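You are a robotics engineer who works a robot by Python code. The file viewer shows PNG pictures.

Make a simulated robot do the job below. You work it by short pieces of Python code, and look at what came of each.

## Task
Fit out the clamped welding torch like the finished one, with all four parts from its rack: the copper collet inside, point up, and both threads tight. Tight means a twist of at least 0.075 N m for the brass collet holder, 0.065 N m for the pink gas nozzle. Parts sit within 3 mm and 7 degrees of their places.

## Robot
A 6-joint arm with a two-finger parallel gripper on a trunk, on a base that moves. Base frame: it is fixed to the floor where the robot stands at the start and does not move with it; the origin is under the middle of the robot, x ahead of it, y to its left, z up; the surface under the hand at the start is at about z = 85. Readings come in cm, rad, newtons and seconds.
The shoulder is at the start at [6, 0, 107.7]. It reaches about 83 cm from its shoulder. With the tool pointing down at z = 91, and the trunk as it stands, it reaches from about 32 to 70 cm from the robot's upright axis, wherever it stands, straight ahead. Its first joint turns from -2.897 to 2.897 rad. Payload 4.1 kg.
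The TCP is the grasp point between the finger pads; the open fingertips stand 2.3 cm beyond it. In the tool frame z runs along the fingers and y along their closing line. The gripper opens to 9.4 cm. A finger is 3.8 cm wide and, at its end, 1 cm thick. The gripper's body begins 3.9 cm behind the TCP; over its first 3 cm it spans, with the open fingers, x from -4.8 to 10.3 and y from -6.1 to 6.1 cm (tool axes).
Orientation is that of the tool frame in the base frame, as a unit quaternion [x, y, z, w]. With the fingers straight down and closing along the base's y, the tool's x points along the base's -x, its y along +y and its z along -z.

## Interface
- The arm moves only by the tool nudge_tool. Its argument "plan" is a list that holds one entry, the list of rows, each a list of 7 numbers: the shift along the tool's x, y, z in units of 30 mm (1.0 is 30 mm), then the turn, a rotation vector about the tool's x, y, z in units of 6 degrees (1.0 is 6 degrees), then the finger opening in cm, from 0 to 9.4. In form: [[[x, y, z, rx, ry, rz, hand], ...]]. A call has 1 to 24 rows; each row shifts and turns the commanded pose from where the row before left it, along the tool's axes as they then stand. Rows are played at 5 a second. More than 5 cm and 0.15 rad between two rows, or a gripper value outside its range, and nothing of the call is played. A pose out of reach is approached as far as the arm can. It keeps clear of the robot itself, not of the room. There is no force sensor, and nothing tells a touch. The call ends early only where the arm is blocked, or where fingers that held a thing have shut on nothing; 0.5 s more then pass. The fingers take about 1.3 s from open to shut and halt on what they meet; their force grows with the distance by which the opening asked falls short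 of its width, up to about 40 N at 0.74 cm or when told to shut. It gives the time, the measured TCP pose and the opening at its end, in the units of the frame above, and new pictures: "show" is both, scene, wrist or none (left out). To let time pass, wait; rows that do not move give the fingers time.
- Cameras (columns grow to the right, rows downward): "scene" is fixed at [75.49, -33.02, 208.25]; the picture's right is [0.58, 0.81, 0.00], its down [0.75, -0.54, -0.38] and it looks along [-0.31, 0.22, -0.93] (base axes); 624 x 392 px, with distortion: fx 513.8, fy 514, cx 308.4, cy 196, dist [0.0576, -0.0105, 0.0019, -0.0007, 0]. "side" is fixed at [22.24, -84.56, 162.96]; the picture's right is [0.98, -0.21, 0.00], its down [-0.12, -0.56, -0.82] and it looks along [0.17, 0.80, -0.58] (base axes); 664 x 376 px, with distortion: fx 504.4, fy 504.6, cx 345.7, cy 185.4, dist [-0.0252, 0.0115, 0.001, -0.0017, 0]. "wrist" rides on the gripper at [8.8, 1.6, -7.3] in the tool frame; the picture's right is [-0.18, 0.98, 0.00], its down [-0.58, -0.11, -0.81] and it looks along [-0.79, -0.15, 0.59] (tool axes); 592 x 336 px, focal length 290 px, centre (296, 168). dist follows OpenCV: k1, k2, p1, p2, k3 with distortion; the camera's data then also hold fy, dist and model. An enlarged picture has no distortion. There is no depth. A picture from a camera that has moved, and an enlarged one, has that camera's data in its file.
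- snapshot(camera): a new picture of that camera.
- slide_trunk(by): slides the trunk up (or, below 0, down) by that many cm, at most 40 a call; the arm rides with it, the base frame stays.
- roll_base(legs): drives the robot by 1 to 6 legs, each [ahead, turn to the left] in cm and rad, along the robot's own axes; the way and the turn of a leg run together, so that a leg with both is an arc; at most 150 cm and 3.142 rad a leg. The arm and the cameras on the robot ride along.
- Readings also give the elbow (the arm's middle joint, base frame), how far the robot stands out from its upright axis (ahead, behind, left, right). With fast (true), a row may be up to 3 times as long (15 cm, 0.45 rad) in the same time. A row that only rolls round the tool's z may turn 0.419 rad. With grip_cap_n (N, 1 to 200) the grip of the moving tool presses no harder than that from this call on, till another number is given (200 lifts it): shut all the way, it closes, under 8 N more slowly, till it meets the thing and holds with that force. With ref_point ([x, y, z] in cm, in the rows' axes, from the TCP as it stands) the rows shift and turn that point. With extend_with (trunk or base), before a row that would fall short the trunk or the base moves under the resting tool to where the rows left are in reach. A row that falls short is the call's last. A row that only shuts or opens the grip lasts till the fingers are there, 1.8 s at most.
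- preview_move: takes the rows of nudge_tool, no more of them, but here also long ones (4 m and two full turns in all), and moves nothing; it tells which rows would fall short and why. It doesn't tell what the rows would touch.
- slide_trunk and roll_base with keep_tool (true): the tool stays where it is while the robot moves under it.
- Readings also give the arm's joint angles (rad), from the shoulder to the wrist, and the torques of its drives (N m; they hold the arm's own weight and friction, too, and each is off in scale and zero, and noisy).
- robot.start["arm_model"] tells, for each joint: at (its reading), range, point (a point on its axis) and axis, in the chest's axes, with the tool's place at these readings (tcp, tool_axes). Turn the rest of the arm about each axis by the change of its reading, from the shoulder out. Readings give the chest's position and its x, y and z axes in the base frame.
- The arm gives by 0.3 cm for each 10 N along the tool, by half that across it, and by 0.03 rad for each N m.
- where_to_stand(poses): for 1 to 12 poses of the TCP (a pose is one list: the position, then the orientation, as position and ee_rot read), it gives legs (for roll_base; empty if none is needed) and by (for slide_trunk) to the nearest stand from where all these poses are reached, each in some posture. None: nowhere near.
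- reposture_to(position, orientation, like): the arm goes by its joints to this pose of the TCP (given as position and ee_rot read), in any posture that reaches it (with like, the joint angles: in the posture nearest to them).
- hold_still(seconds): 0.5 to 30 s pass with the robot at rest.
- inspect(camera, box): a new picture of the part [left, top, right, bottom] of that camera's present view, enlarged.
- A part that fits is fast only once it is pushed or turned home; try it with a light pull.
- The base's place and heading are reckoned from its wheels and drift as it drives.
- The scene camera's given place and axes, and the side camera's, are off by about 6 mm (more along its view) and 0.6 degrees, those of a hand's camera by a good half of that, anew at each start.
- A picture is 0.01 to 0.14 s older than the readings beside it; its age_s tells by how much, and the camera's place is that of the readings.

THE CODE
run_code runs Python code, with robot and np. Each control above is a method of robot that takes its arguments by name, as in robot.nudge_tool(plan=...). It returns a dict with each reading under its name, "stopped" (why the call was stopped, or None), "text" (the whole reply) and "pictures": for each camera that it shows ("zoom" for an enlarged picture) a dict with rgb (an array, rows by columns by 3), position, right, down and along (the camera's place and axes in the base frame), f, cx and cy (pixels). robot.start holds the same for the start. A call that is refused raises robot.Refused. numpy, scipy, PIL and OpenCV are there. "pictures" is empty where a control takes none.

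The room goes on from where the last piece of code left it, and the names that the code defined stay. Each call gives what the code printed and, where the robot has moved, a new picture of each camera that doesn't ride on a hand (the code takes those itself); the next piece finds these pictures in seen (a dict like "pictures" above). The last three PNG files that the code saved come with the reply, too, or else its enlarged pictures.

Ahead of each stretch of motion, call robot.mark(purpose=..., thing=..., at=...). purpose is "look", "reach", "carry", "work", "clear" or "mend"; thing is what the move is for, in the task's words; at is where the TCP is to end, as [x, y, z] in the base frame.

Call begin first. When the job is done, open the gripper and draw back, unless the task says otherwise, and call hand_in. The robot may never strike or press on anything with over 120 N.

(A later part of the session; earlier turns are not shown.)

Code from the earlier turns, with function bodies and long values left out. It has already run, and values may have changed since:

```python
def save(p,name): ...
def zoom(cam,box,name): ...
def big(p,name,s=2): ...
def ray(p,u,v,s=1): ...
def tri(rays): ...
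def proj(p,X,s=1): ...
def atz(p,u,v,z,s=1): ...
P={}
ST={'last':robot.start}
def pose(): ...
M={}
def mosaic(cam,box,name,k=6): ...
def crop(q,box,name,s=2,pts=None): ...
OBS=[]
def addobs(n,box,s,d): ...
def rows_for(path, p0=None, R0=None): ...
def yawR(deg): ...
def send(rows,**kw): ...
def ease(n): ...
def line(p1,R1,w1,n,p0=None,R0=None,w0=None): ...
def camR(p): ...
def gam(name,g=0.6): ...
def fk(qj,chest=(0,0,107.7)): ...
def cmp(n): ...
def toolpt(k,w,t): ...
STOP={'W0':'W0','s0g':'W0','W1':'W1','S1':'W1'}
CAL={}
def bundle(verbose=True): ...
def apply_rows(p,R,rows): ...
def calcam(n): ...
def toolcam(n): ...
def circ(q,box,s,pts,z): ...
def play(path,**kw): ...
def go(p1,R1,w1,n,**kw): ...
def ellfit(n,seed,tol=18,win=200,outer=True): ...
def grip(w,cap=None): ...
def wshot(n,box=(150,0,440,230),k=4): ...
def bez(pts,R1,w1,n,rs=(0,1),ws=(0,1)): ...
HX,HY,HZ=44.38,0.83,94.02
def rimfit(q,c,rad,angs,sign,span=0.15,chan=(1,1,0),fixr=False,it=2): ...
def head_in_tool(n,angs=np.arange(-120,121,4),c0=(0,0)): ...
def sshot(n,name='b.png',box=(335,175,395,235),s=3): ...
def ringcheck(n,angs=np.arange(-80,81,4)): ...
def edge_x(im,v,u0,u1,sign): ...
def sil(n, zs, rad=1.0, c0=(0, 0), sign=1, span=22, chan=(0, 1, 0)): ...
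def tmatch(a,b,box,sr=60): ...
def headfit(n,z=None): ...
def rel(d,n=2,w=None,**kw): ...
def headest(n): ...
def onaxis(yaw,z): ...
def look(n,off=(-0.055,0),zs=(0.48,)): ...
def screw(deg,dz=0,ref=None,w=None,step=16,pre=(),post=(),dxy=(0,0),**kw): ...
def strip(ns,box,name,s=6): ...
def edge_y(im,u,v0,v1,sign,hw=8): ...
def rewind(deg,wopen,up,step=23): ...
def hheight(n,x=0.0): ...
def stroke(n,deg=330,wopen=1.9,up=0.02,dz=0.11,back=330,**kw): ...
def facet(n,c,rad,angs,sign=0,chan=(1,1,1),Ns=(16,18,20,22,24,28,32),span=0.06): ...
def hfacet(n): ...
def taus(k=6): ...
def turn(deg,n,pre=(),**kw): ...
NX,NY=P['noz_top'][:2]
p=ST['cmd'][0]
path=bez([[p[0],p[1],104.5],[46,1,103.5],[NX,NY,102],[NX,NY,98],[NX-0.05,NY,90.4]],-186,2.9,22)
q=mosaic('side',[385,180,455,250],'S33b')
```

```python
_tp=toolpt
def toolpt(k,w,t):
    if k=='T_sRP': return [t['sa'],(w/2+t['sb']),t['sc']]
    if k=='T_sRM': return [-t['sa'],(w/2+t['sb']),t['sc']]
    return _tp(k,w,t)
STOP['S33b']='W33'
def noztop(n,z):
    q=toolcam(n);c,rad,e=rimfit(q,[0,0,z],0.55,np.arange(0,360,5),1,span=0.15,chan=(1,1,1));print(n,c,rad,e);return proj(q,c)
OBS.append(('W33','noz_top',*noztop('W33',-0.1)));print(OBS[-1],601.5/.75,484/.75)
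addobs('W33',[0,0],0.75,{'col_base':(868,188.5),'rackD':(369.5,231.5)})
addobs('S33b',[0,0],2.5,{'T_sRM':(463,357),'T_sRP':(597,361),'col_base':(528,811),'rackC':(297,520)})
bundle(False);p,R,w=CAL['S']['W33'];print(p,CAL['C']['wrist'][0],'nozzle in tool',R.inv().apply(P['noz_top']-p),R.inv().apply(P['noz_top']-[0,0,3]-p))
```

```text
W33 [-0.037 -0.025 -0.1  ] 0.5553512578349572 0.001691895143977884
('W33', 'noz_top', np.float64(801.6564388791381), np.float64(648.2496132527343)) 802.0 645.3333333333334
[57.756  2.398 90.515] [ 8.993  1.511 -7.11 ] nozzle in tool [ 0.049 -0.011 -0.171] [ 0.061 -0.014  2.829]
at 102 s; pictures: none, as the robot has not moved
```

```python
p=ST['cmd'][0]+[0.03,0.0,-0.95];R=ST['cmd'][1]
path=line(p,R,2.5,3,*ST['cmd'])+[(p,R,2.5),(p,R,0)]
r=play(path,grip_cap_n=10)
wshot('W34',(100,0,440,230),4);STOP['W34']='W34';STOP['S34']='W34';crop('W34',[0,0,1360,920],'a.png',1)
q=mosaic('side',[385,180,455,250],'S34');crop(q,[0,0,420,420],'c.png',2.5)
```

```text
t 103.9 pos [57.84, 2.47, 89.53] rot [0.991, -0.132, -0.003, 0.001] w 1.73 stop None
  q [-0.047, 0.782, 0.0, 1.527, -0.002, 0.838, -2.831] tau [-0.41, -17.35, -0.07, -5.22, -0.05, 0.13, -0.08] chest [0.01, -0.04, 107.63]
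  meas-cmd [0.012 0.077 0.08 ] [-0.001  0.006 -0.003] fk-cmd [-0.053  0.004  0.172] [-0.002  0.005 -0.   ]
W34 est [57.727  2.409 89.492] est-cmd [-0.1    0.016  0.042] [-0.002  0.006 -0.002]
at 104 s; pictures: scene, side, a.png, c.png
```

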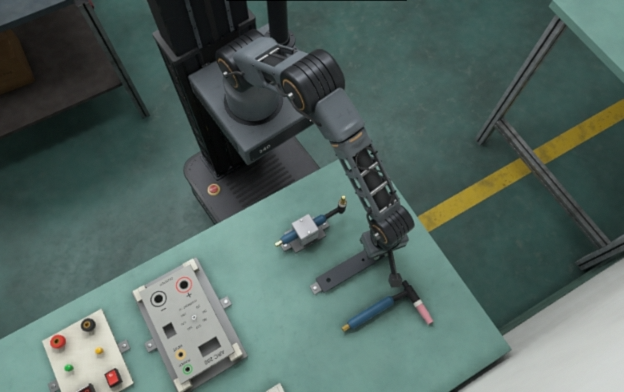

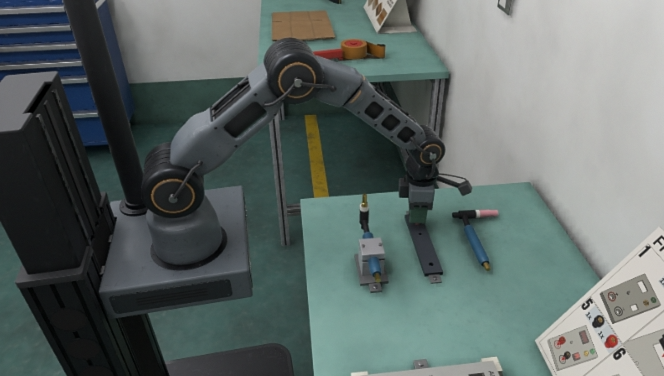

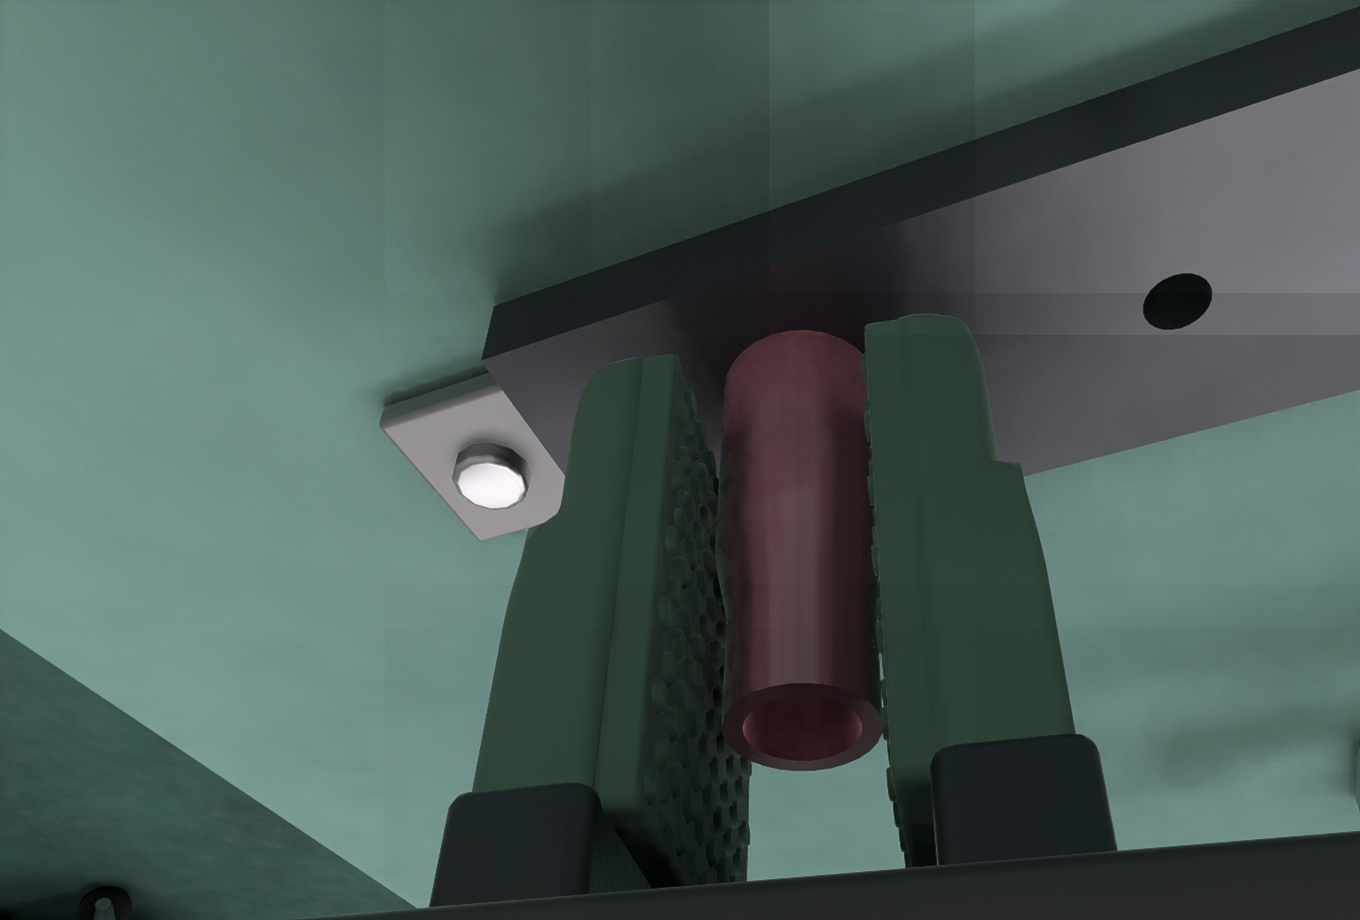

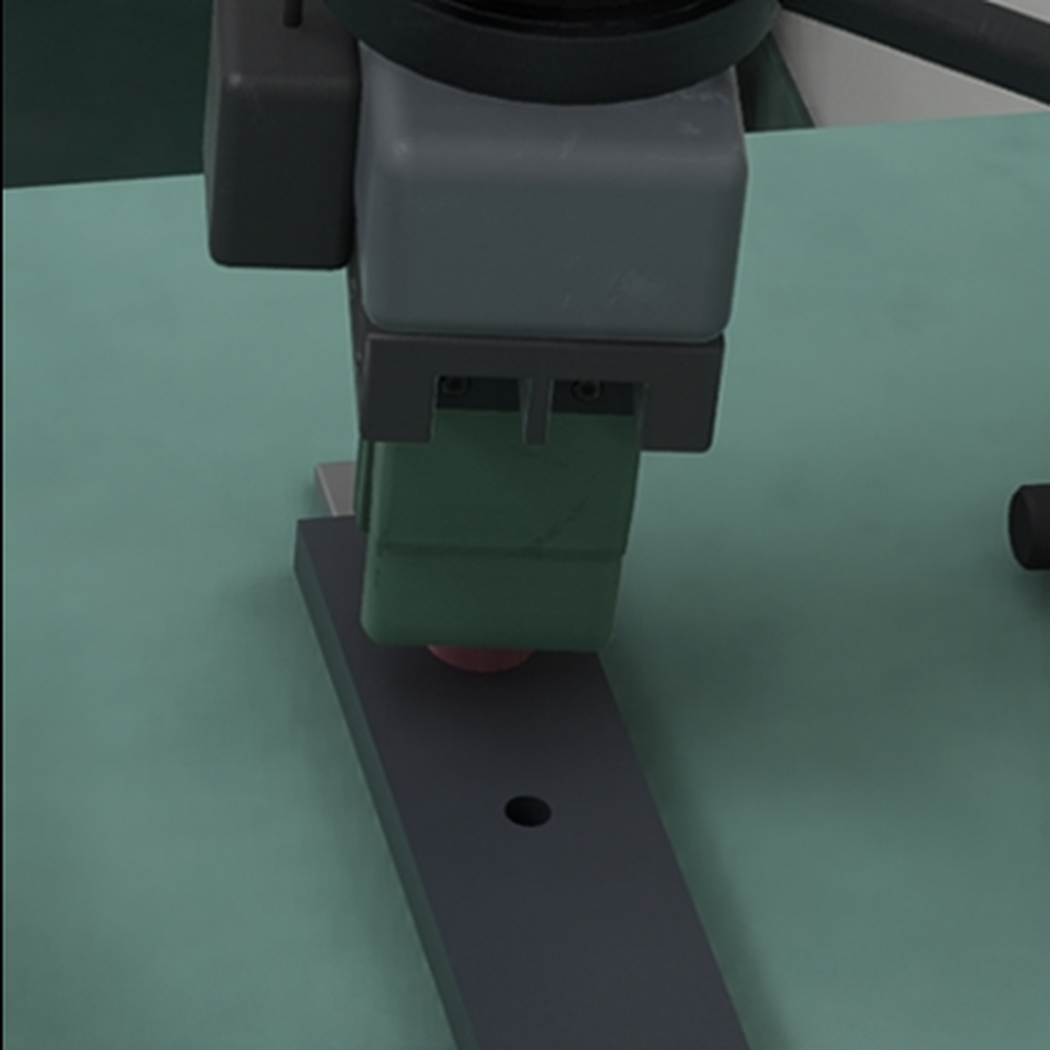

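```python
addobs('W34',[0,0],1,{'col_base':(1177.5,301.5),'rackD':(482,359.5),'bolt2':(491.5,484)})
addobs('S34',[0,0],2.5,{'T_sRM':(455,384),'T_sRP':(587.5,388)})
bundle(False);p,R,w=CAL['S']['W34'];h=R.inv().apply(P['noz_top']-p);h2=R.inv().apply(P['noz_top']-[0,0,4.2]-p);print('nozzle in tool',h,h2,P['head_top'])
OFF=np.array([h2[0],0,0]);AX=np.array([44.33,0.825])
p=ST['cmd'][0];e=onaxis(-165,101.45)
path=bez([[p[0],p[1],98],[p[0]-0.5,p[1],102],[48,1.2,104.5],[e[0],e[1],103.5],e],0,0,15)
print(np.array([p[0] for p in path]))
robot.mark(purpose='carry',thing='pink gas nozzle',at=[44.39,0.8,98.2])
r=play(path)
wshot('W35',(230,0,370,200),6);q=toolcam('W35');z=M['W35']['tcp'][2]-HZ;crop(q,[0,0,840,1200],'a.png',1,pts=proj(q,[[OFF[0],0,zz] for zz in(h[2],h[2]+4.7,z-3.4,z-0.32)]))
sshot('S35',box=(340,160,390,225),s=3);
```

```text
nozzle in tool [ 0.064  0.023 -1.138] [0.085 0.016 3.062] [44.371  0.802 94.048]
[[ 57.826   2.393  90.069]
 [ 57.814   2.393  91.098]
 [ 57.765   2.389  92.471]
 [ 57.615   2.374  94.122]
 [ 57.255   2.336  95.964]
 [ 56.53    2.254  97.861]
 [ 55.334   2.116  99.612]
 [ 53.723   1.927 101.033]
 [ 51.874   1.709 102.062]
 [ 49.963   1.486 102.72 ]
 [ 48.126   1.273 103.04 ]
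 [ 46.481   1.087 103.039]
 [ 45.163   0.942 102.702]
 [ 44.398   0.862 102.044]
 [ 44.248   0.847 101.45 ]]
t 107.4 pos [44.24, 0.64, 101.62] rot [0.991, -0.13, -0.001, 0.001] w 1.72 stop None
  q [-0.019, 0.199, 0.0, 2.044, -0.002, 0.901, -2.859] tau [-0.7, -11.64, -0.19, -5.01, -0.07, 0.07, -0.05] chest [-0.0, -0.04, 107.63]
  meas-cmd [-0.008 -0.207  0.17 ] [-0.002  0.002  0.001] fk-cmd [ 0.042 -0.158  0.311] [-0.002  0.002 -0.   ]
W35 est [ 44.245   0.717 101.628] est-cmd [-0.004 -0.13   0.178] [-0.001  0.002 -0.   ]
at 107 s; pictures: scene, side, a.png, b.png
```

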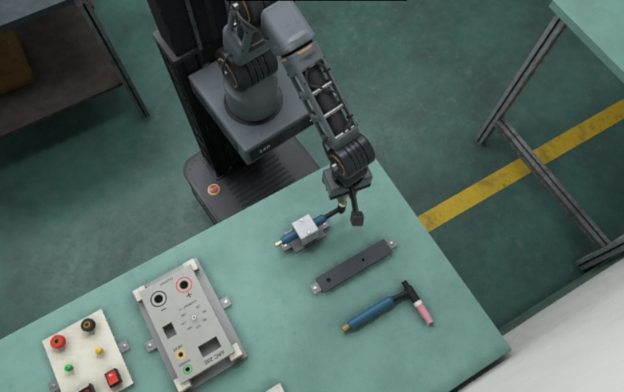

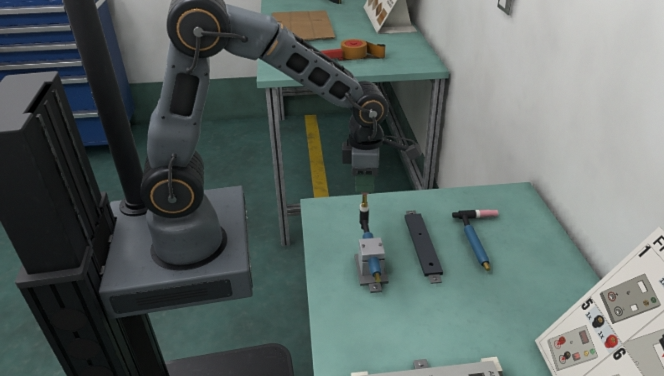

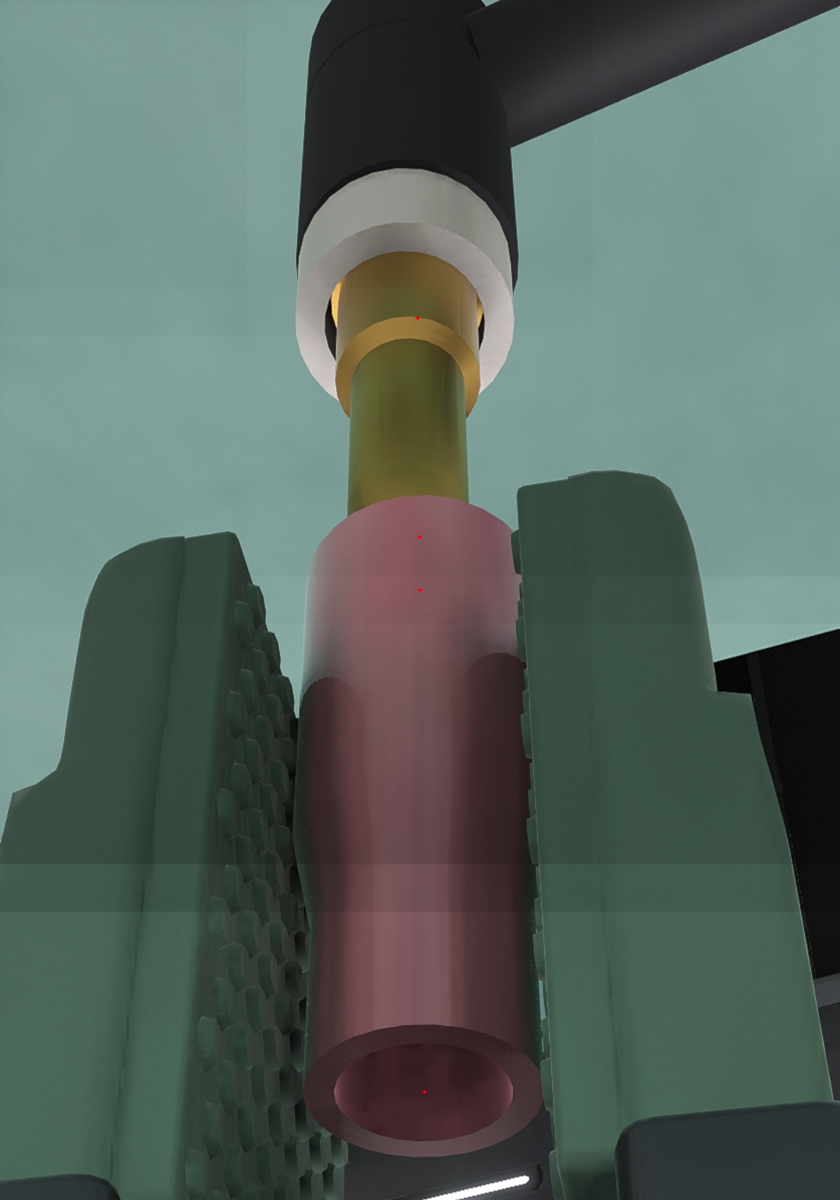

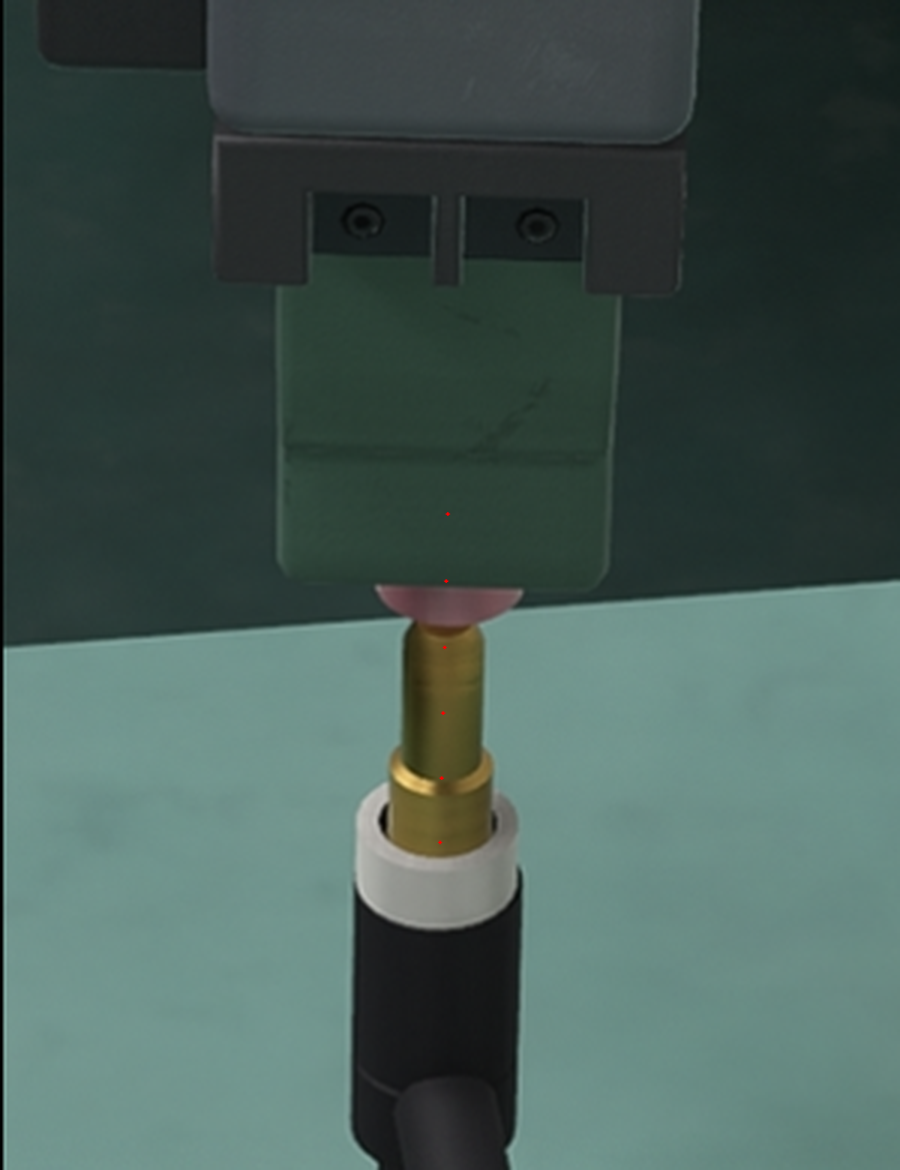

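```python
p=ST['cmd'][0];R=ST['cmd'][1]
path=[(p+[-0.005,0.05,-0.2],R,0)]+line(p+[-0.01,0.055,-2.5],R,0,5,p+[-0.005,0.05,-0.2],R)
r=play(path)
def nlook(n,off=0.065):
    wshot('W'+n,(230,0,370,200),6);q=toolcam('W'+n);z=M['W'+n]['tcp'][2]-HZ;crop(q,[170,150,670,1200],'a.png',1.1,pts=proj(q,[[off,0,zz] for zz in(-1.14,3.56,z-0.32,z+1.5,z+3.3)]))
    sshot('S'+n,box=(340,175,390,225),s=3.4)
nlook('36')
```

```text
t 108.9 pos [44.14, 0.83, 99.03] rot [0.991, -0.13, -0.001, 0.001] w 1.72 stop None
  q [-0.023, 0.246, 0.0, 2.073, -0.002, 0.824, -2.855] tau [-0.52, -11.75, -0.23, -4.96, -0.02, 0.07, -0.06] chest [0.01, -0.04, 107.63]
  meas-cmd [-0.098 -0.072  0.08 ] [-0.002  0.002  0.001] fk-cmd [ 0.001 -0.06   0.201] [-0.002  0.001 -0.   ]
W36 est [44.135  0.838 99.05 ] est-cmd [-0.104 -0.064  0.1  ] [-0.002  0.002 -0.   ]
at 109 s; pictures: scene, side, a.png, b.png
```

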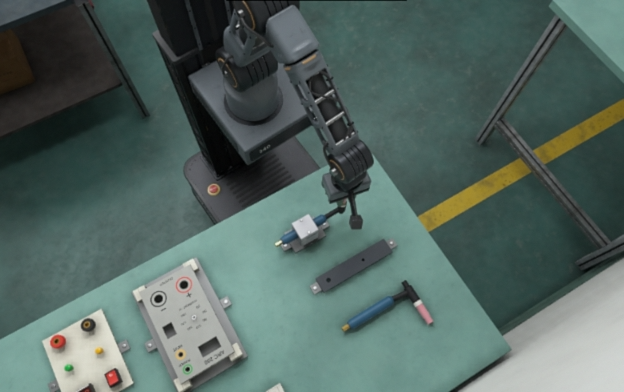

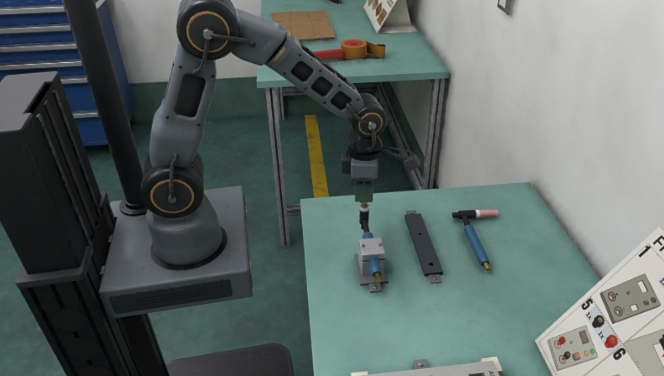

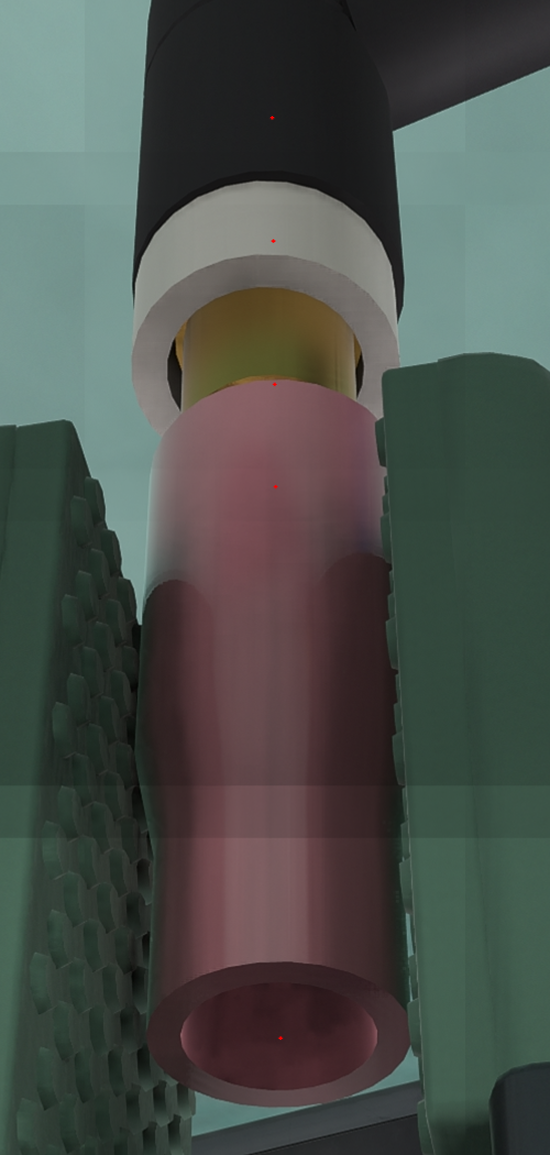

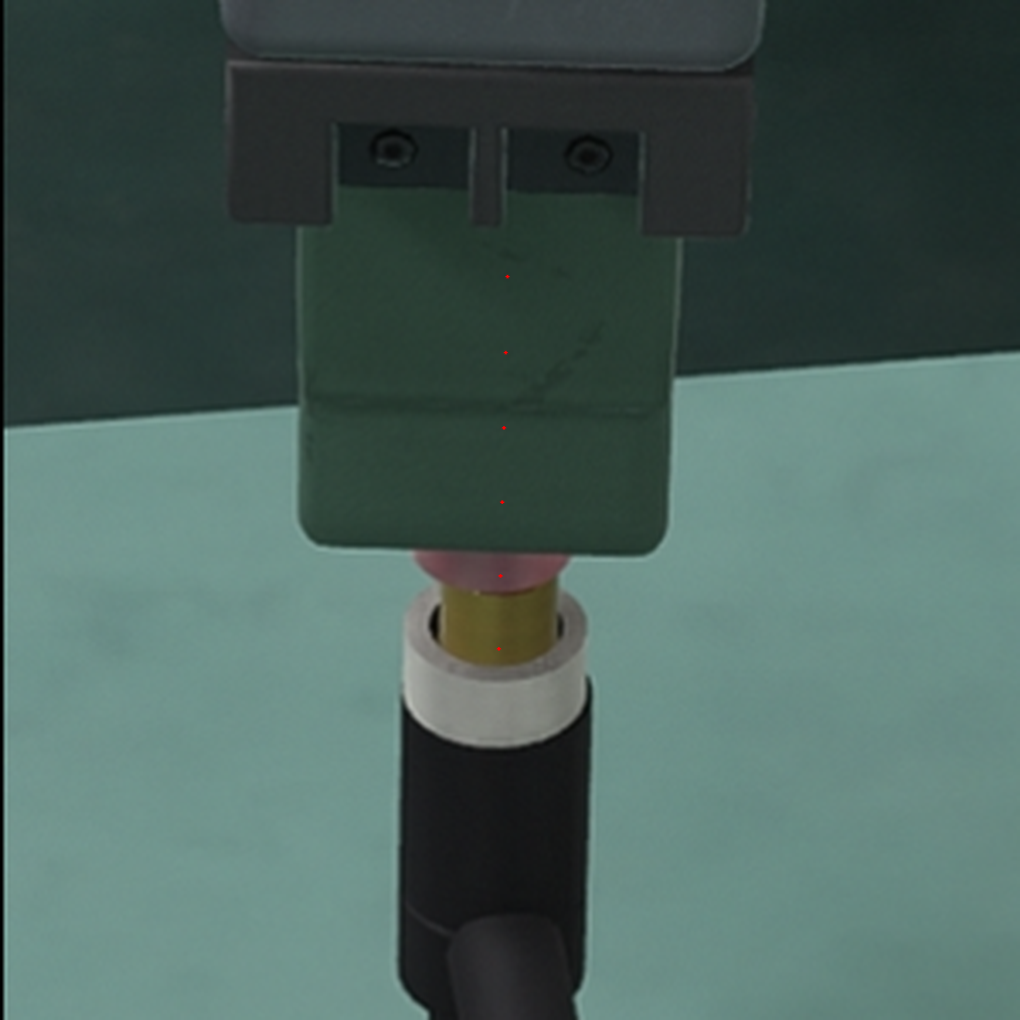

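```python
p=ST['cmd'][0];R=ST['cmd'][1]
path=[(p+[0.075,0.0,-0.03],R,0)]+line(p+[0.075,-0.005,-0.8],R,0,5,p+[0.075,0,-0.03],R)
r=play(path);nlook('37')
```

```text
t 110.3 pos [44.32, 0.78, 98.39] rot [0.991, -0.13, -0.001, 0.001] w 1.73 stop None
  q [-0.021, 0.264, 0.0, 2.077, -0.002, 0.806, -2.857] tau [-0.26, -11.83, -0.07, -5.14, 0.04, 0.04, -0.08] chest [0.01, -0.04, 107.63]
  meas-cmd [ 0.007 -0.117  0.24 ] [-0.002  0.002  0.001] fk-cmd [-0.068 -0.13   0.204] [-0.002  0.005 -0.   ]
W37 est [44.281  0.78  98.361] est-cmd [-0.032 -0.117  0.211] [-0.002  0.003  0.001]
at 110 s; pictures: scene, side, a.png, b.png
```

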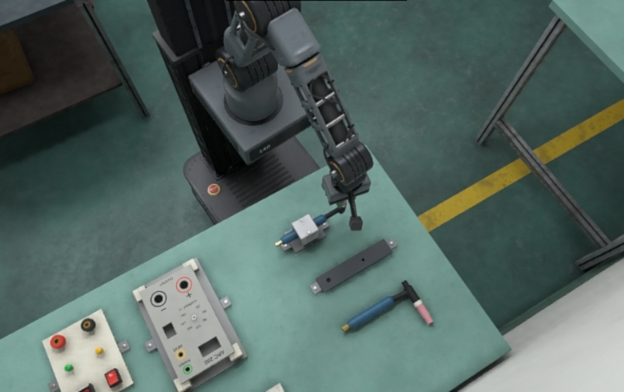

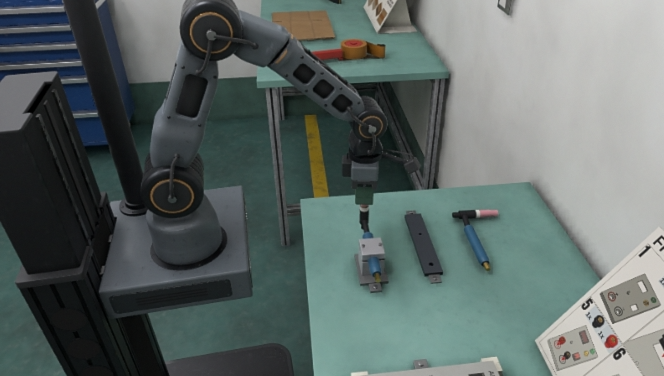

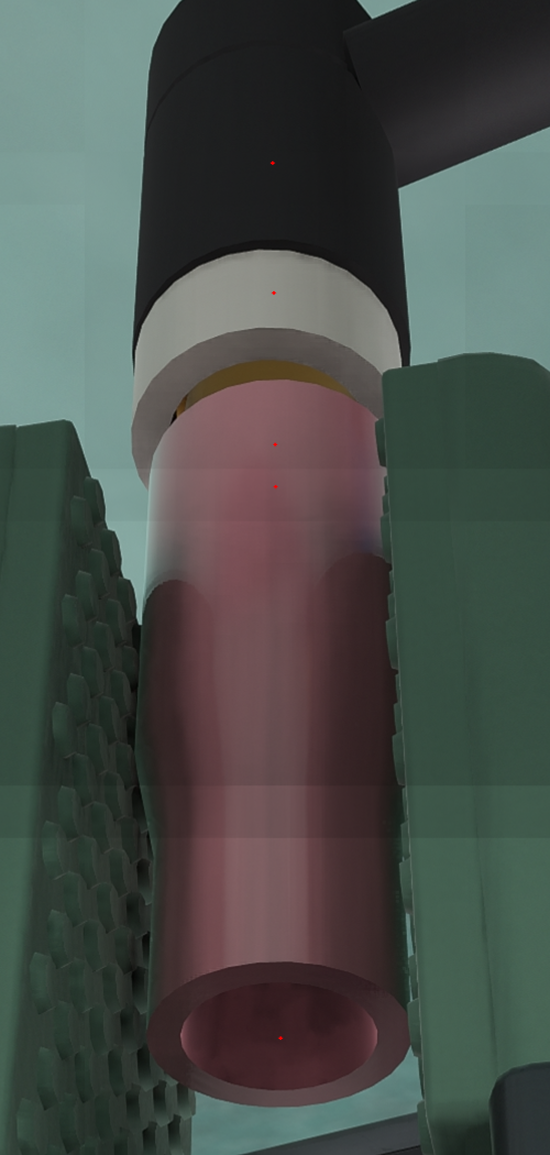

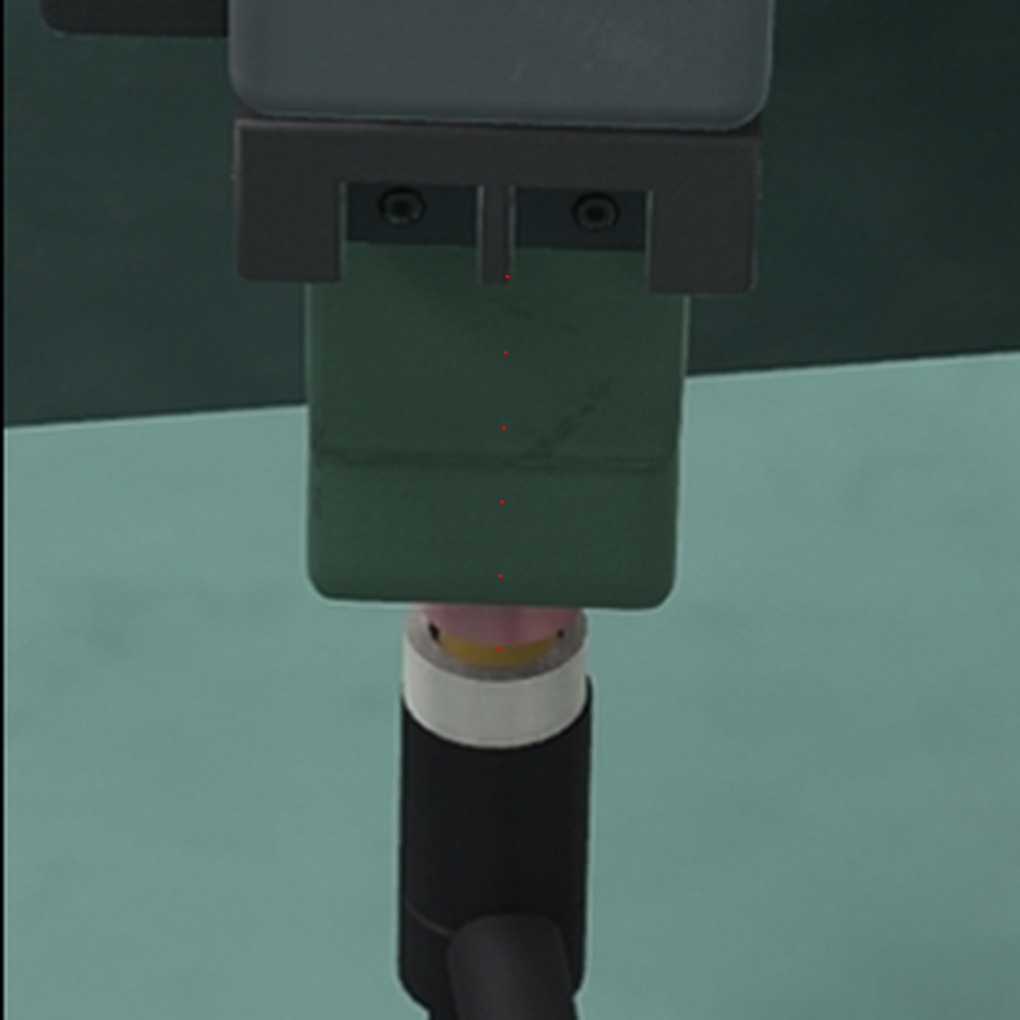

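```python
def ngap(n,x=0.065):
    q=toolcam(n);im=q['rgb'].astype(float);o=q['position'];D=np.linalg.norm(o[:2])-x
    col=im[:,410:430].mean(1)
    def zz(v,rad):
        d=ray(q,420,v)[1];return o[2]+d[2]*(D-rad)/np.linalg.norm(d[:2])
    vb=edge_y(im.sum(2),420,280,470,1)             # ring's lower outer edge
    pink=(im[...,0]+0.4*im[...,2]-1.4*im[...,1])/(im.sum(2)+10)
    vn=edge_y(pink,420,vb+60,vb+220,1)
    g=zz(vb,1.0)-0.9-zz(vn,0.9);print(n,'px',round(vb,1),round(vn,1),'nozzle foot z',round(zz(vn,0.9),3),'gap',round(g,3));return g
ngap('W36');ngap('W37')
r=rel([0,-0.01,-0.28],2);nlook('38');ngap('W38')
```

```text
W36 px 315.1 491.2 nozzle foot z 3.629 gap 1.236
W37 px 377.4 494.5 nozzle foot z 3.591 gap 0.42
t 110.9 pos [44.31, 0.77, 98.39] rot [0.991, -0.13, -0.001, 0.001] w 1.72 stop None
  q [-0.021, 0.264, 0.0, 2.075, 0.0, 0.803, -2.857] tau [-0.01, -8.41, -0.19, -3.45, -0.09, -0.1, -0.07] chest [-0.03, -0.04, 107.64]
  meas-cmd [-0.003 -0.117  0.52 ] [-0.002  0.002  0.001] fk-cmd [ 0.061 -0.092  0.537] [-0.     0.    -0.002]
W38 est [44.273  0.778 98.355] est-cmd [-0.041 -0.109  0.485] [-0.001  0.001  0.   ]
W38 px 382.4 493.5 nozzle foot z 3.603 gap 0.342
at 111 s; pictures: scene, side, a.png, b.png
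```

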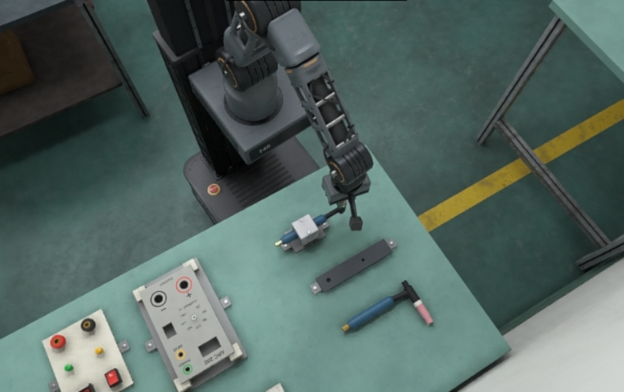

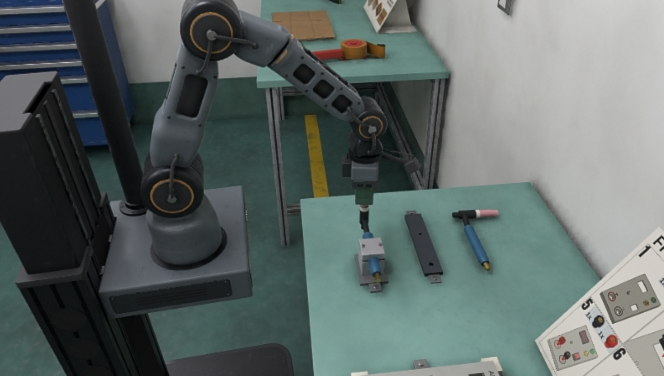

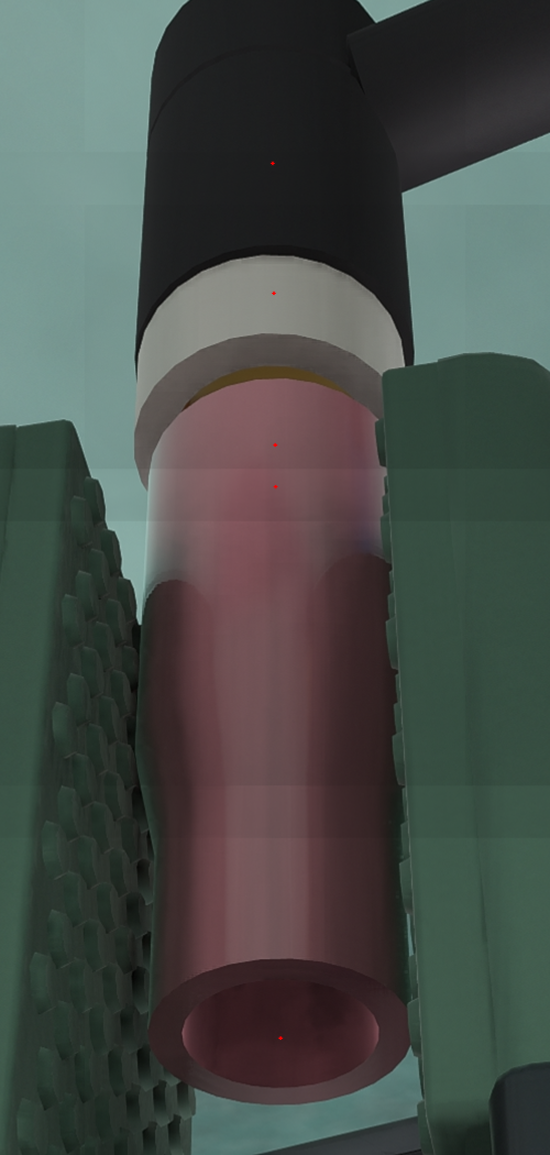

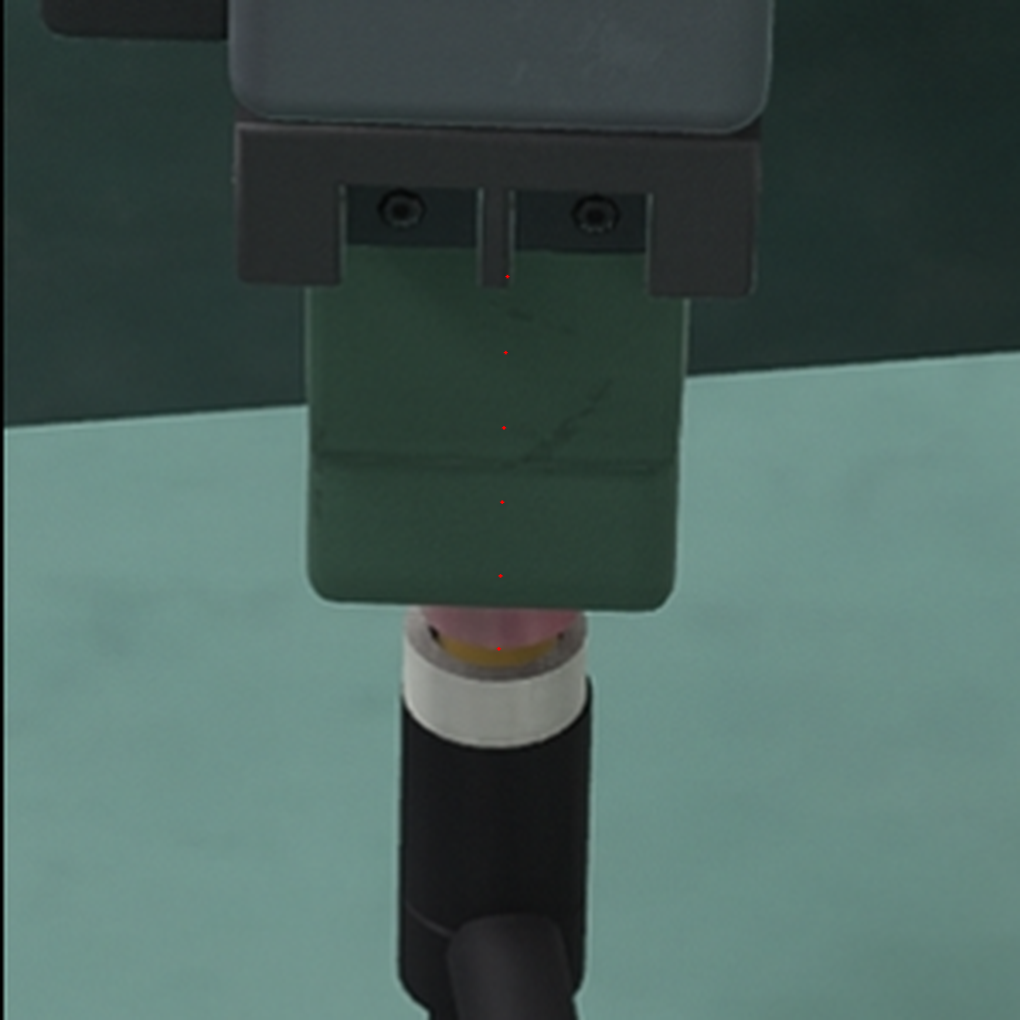

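```python
def nfacet(n):
    q=toolcam(n);al=np.arange(0,360,4);best=None
    im=q['rgb'].astype(float)
    v=edge_y(im[...,0]-im[...,1],424,1135,1195,0)   # far outer edge of top rim
    o=q['position'];D=np.linalg.norm(o[:2]);d=ray(q,424,v)[1];z=o[2]+d[2]*(D+0.75)/np.linalg.norm(d[:2])
    c,rad,e=rimfit(q,[0,0,z],0.75,np.arange(110,270,3),-1,span=0.08,chan=(1,-1,0),fixr=True)
    print(n,'top',c,'outer',facet(n,c,0.75,np.arange(125,275,0.7),0,chan=(1,-1,0),Ns=(16,20,24,28,32),span=0.05),'near',facet(n,c,0.55,np.arange(-60,80,0.7),1,Ns=(20,24,28),span=0.05))
robot.mark(purpose='work',thing='pink gas nozzle',at=[44.39,0.8,97.95])
r=screw(330,0.0,ref=[0.065,0,0]);nlook('39');ngap('W39');nfacet('W38');nfacet('W39')
```

```text
t 115.8 pos [44.26, 0.78, 98.22] rot [0.991, 0.132, 0.0, 0.002] w 1.72 stop None
  q [-0.021, 0.265, 0.0, 2.079, -0.003, 0.798, 2.901] tau [-0.21, -9.94, -0.24, -3.92, -0.01, -0.02, 0.01] chest [-0.01, -0.05, 107.63]
  yaw 165 cmd [44.313  0.853 97.87 ] meas-cmd [-0.053 -0.073  0.35 ] [-0.004 -0.001  0.003]
W39 est [44.266  0.73  98.213] est-cmd [-0.047 -0.124  0.343] [-0.003 -0.001  0.003]
W39 px 391.7 495.3 nozzle foot z 3.582 gap 0.242
W38 top [-0.    -0.012 -1.084] outer {16: (4, -5.5), 20: (6, 4.8), 24: (4, 2.0), 28: (16, 1.6), 32: (1, 5.4)} near {20: (9, 8.7), 24: (19, 3.9), 28: (11, 1.4)}
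W39 top [-0.003 -0.004 -1.106] outer {16: (7, 3.2), 20: (2, -8.5), 24: (5, 3.8), 28: (17, 1.6), 32: (5, 4.5)} near {20: (2, -2.4), 24: (8, 4.3), 28: (13, 0.8)}
at 116 s; pictures: scene, side, a.png, b.png
```

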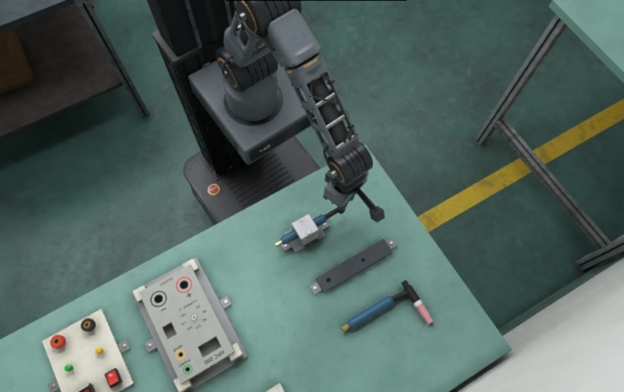

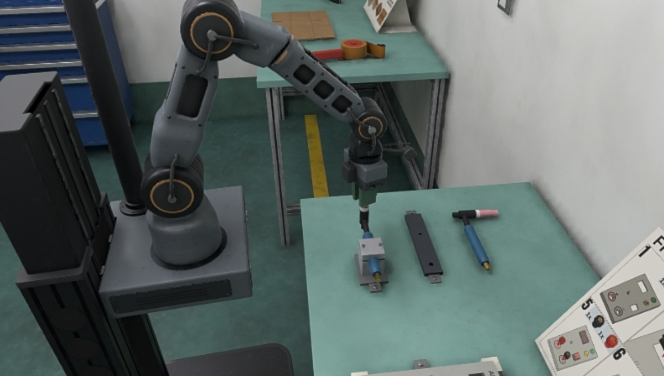

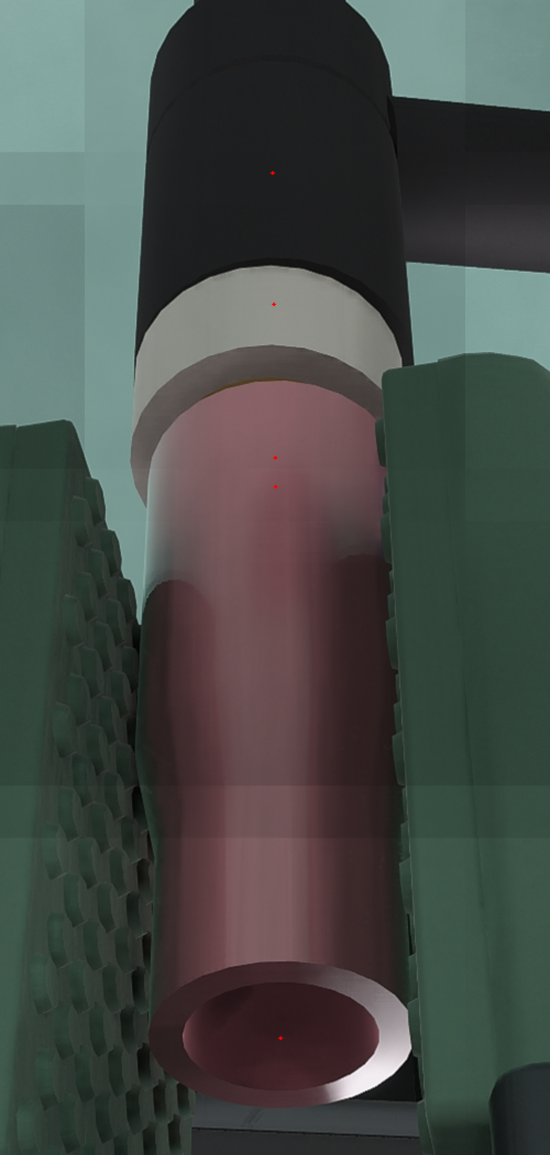

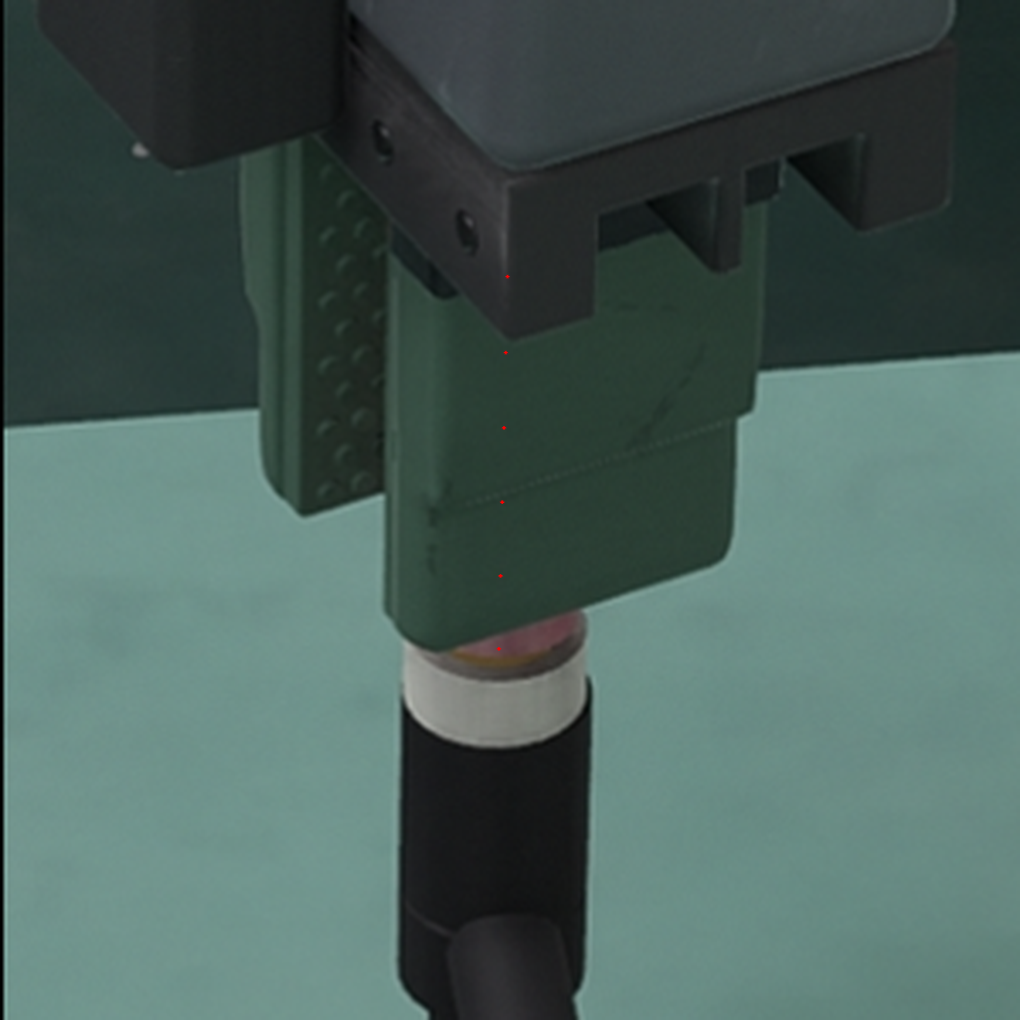

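```python
def stroke(n,deg=330,wopen=2.7,up=0.02,dz=0.11,back=330,**kw):
    rewind(back,wopen,up)
    wshot('W%da'%n,(230,0,370,200),6)
    return screw(deg,dz,w=0,step=18,pre=[[0,0,0,0,0,0,0]],**kw)
AX=np.array([44.365,0.86])
r=stroke(40,up=0.2,dz=0.12);nlook('40',0);ngap('W40a',0);ngap('W40',0);nfacet('W40a');nfacet('W40')
```

```text
t 120.1 pos [44.27, 0.84, 98.15] rot [0.992, -0.128, -0.001, 0.001] w 2.76 stop None
  q [-0.023, 0.267, 0.0, 2.077, -0.003, 0.799, -2.859] tau [-0.84, -11.32, -0.2, -4.87, -0.07, 0.02, -0.06] chest [0.01, -0.04, 107.63]
  yaw -165 cmd [44.365  0.86  98.07 ] meas-cmd [-0.095 -0.02   0.08 ] [-0.002  0.002  0.005]
W40a est [44.289  0.816 98.121] est-cmd [-0.076 -0.044  0.051] [-0.002  0.002  0.004]
t 125.5 pos [44.31, 0.77, 97.94] rot [0.991, 0.131, -0.002, 0.002] w 1.75 stop None
  q [-0.023, 0.271, 0.0, 2.077, -0.005, 0.796, 2.904] tau [-1.24, -12.04, -0.02, -5.11, 0.36, -0.15, -0.04] chest [-0.01, -0.07, 107.63]
  yaw 165 cmd [44.365  0.86  97.95 ] meas-cmd [-0.055 -0.09  -0.01 ] [-0.004  0.003  0.001]
W40 est [44.306  0.742 97.954] est-cmd [-0.059 -0.118  0.004] [-0.004  0.002  0.001]
W40a px 400.7 502.4 nozzle foot z 3.583 gap 0.218
W40 px 409.6 503.9 nozzle foot z 3.566 gap 0.12
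W40a top [-0.005  0.017 -1.148] outer {16: (3, 1.8), 20: (3, -0.4), 24: (3, -0.7), 28: (18, -3.3), 32: (4, 4.3)} near {20: (13, 5.0), 24: (2, -0.5), 28: (18, -2.4)}
W40 top [-0.002  0.002 -1.178] outer {16: (12, 0.3), 20: (6, 7.3), 24: (16, 1.5), 28: (22, -2.5), 32: (9, -3.7)} near {20: (4, -3.7), 24: (3, 0.8), 28: (16, -2.9)}
at 125 s; pictures: scene, side, a.png, b.png
```

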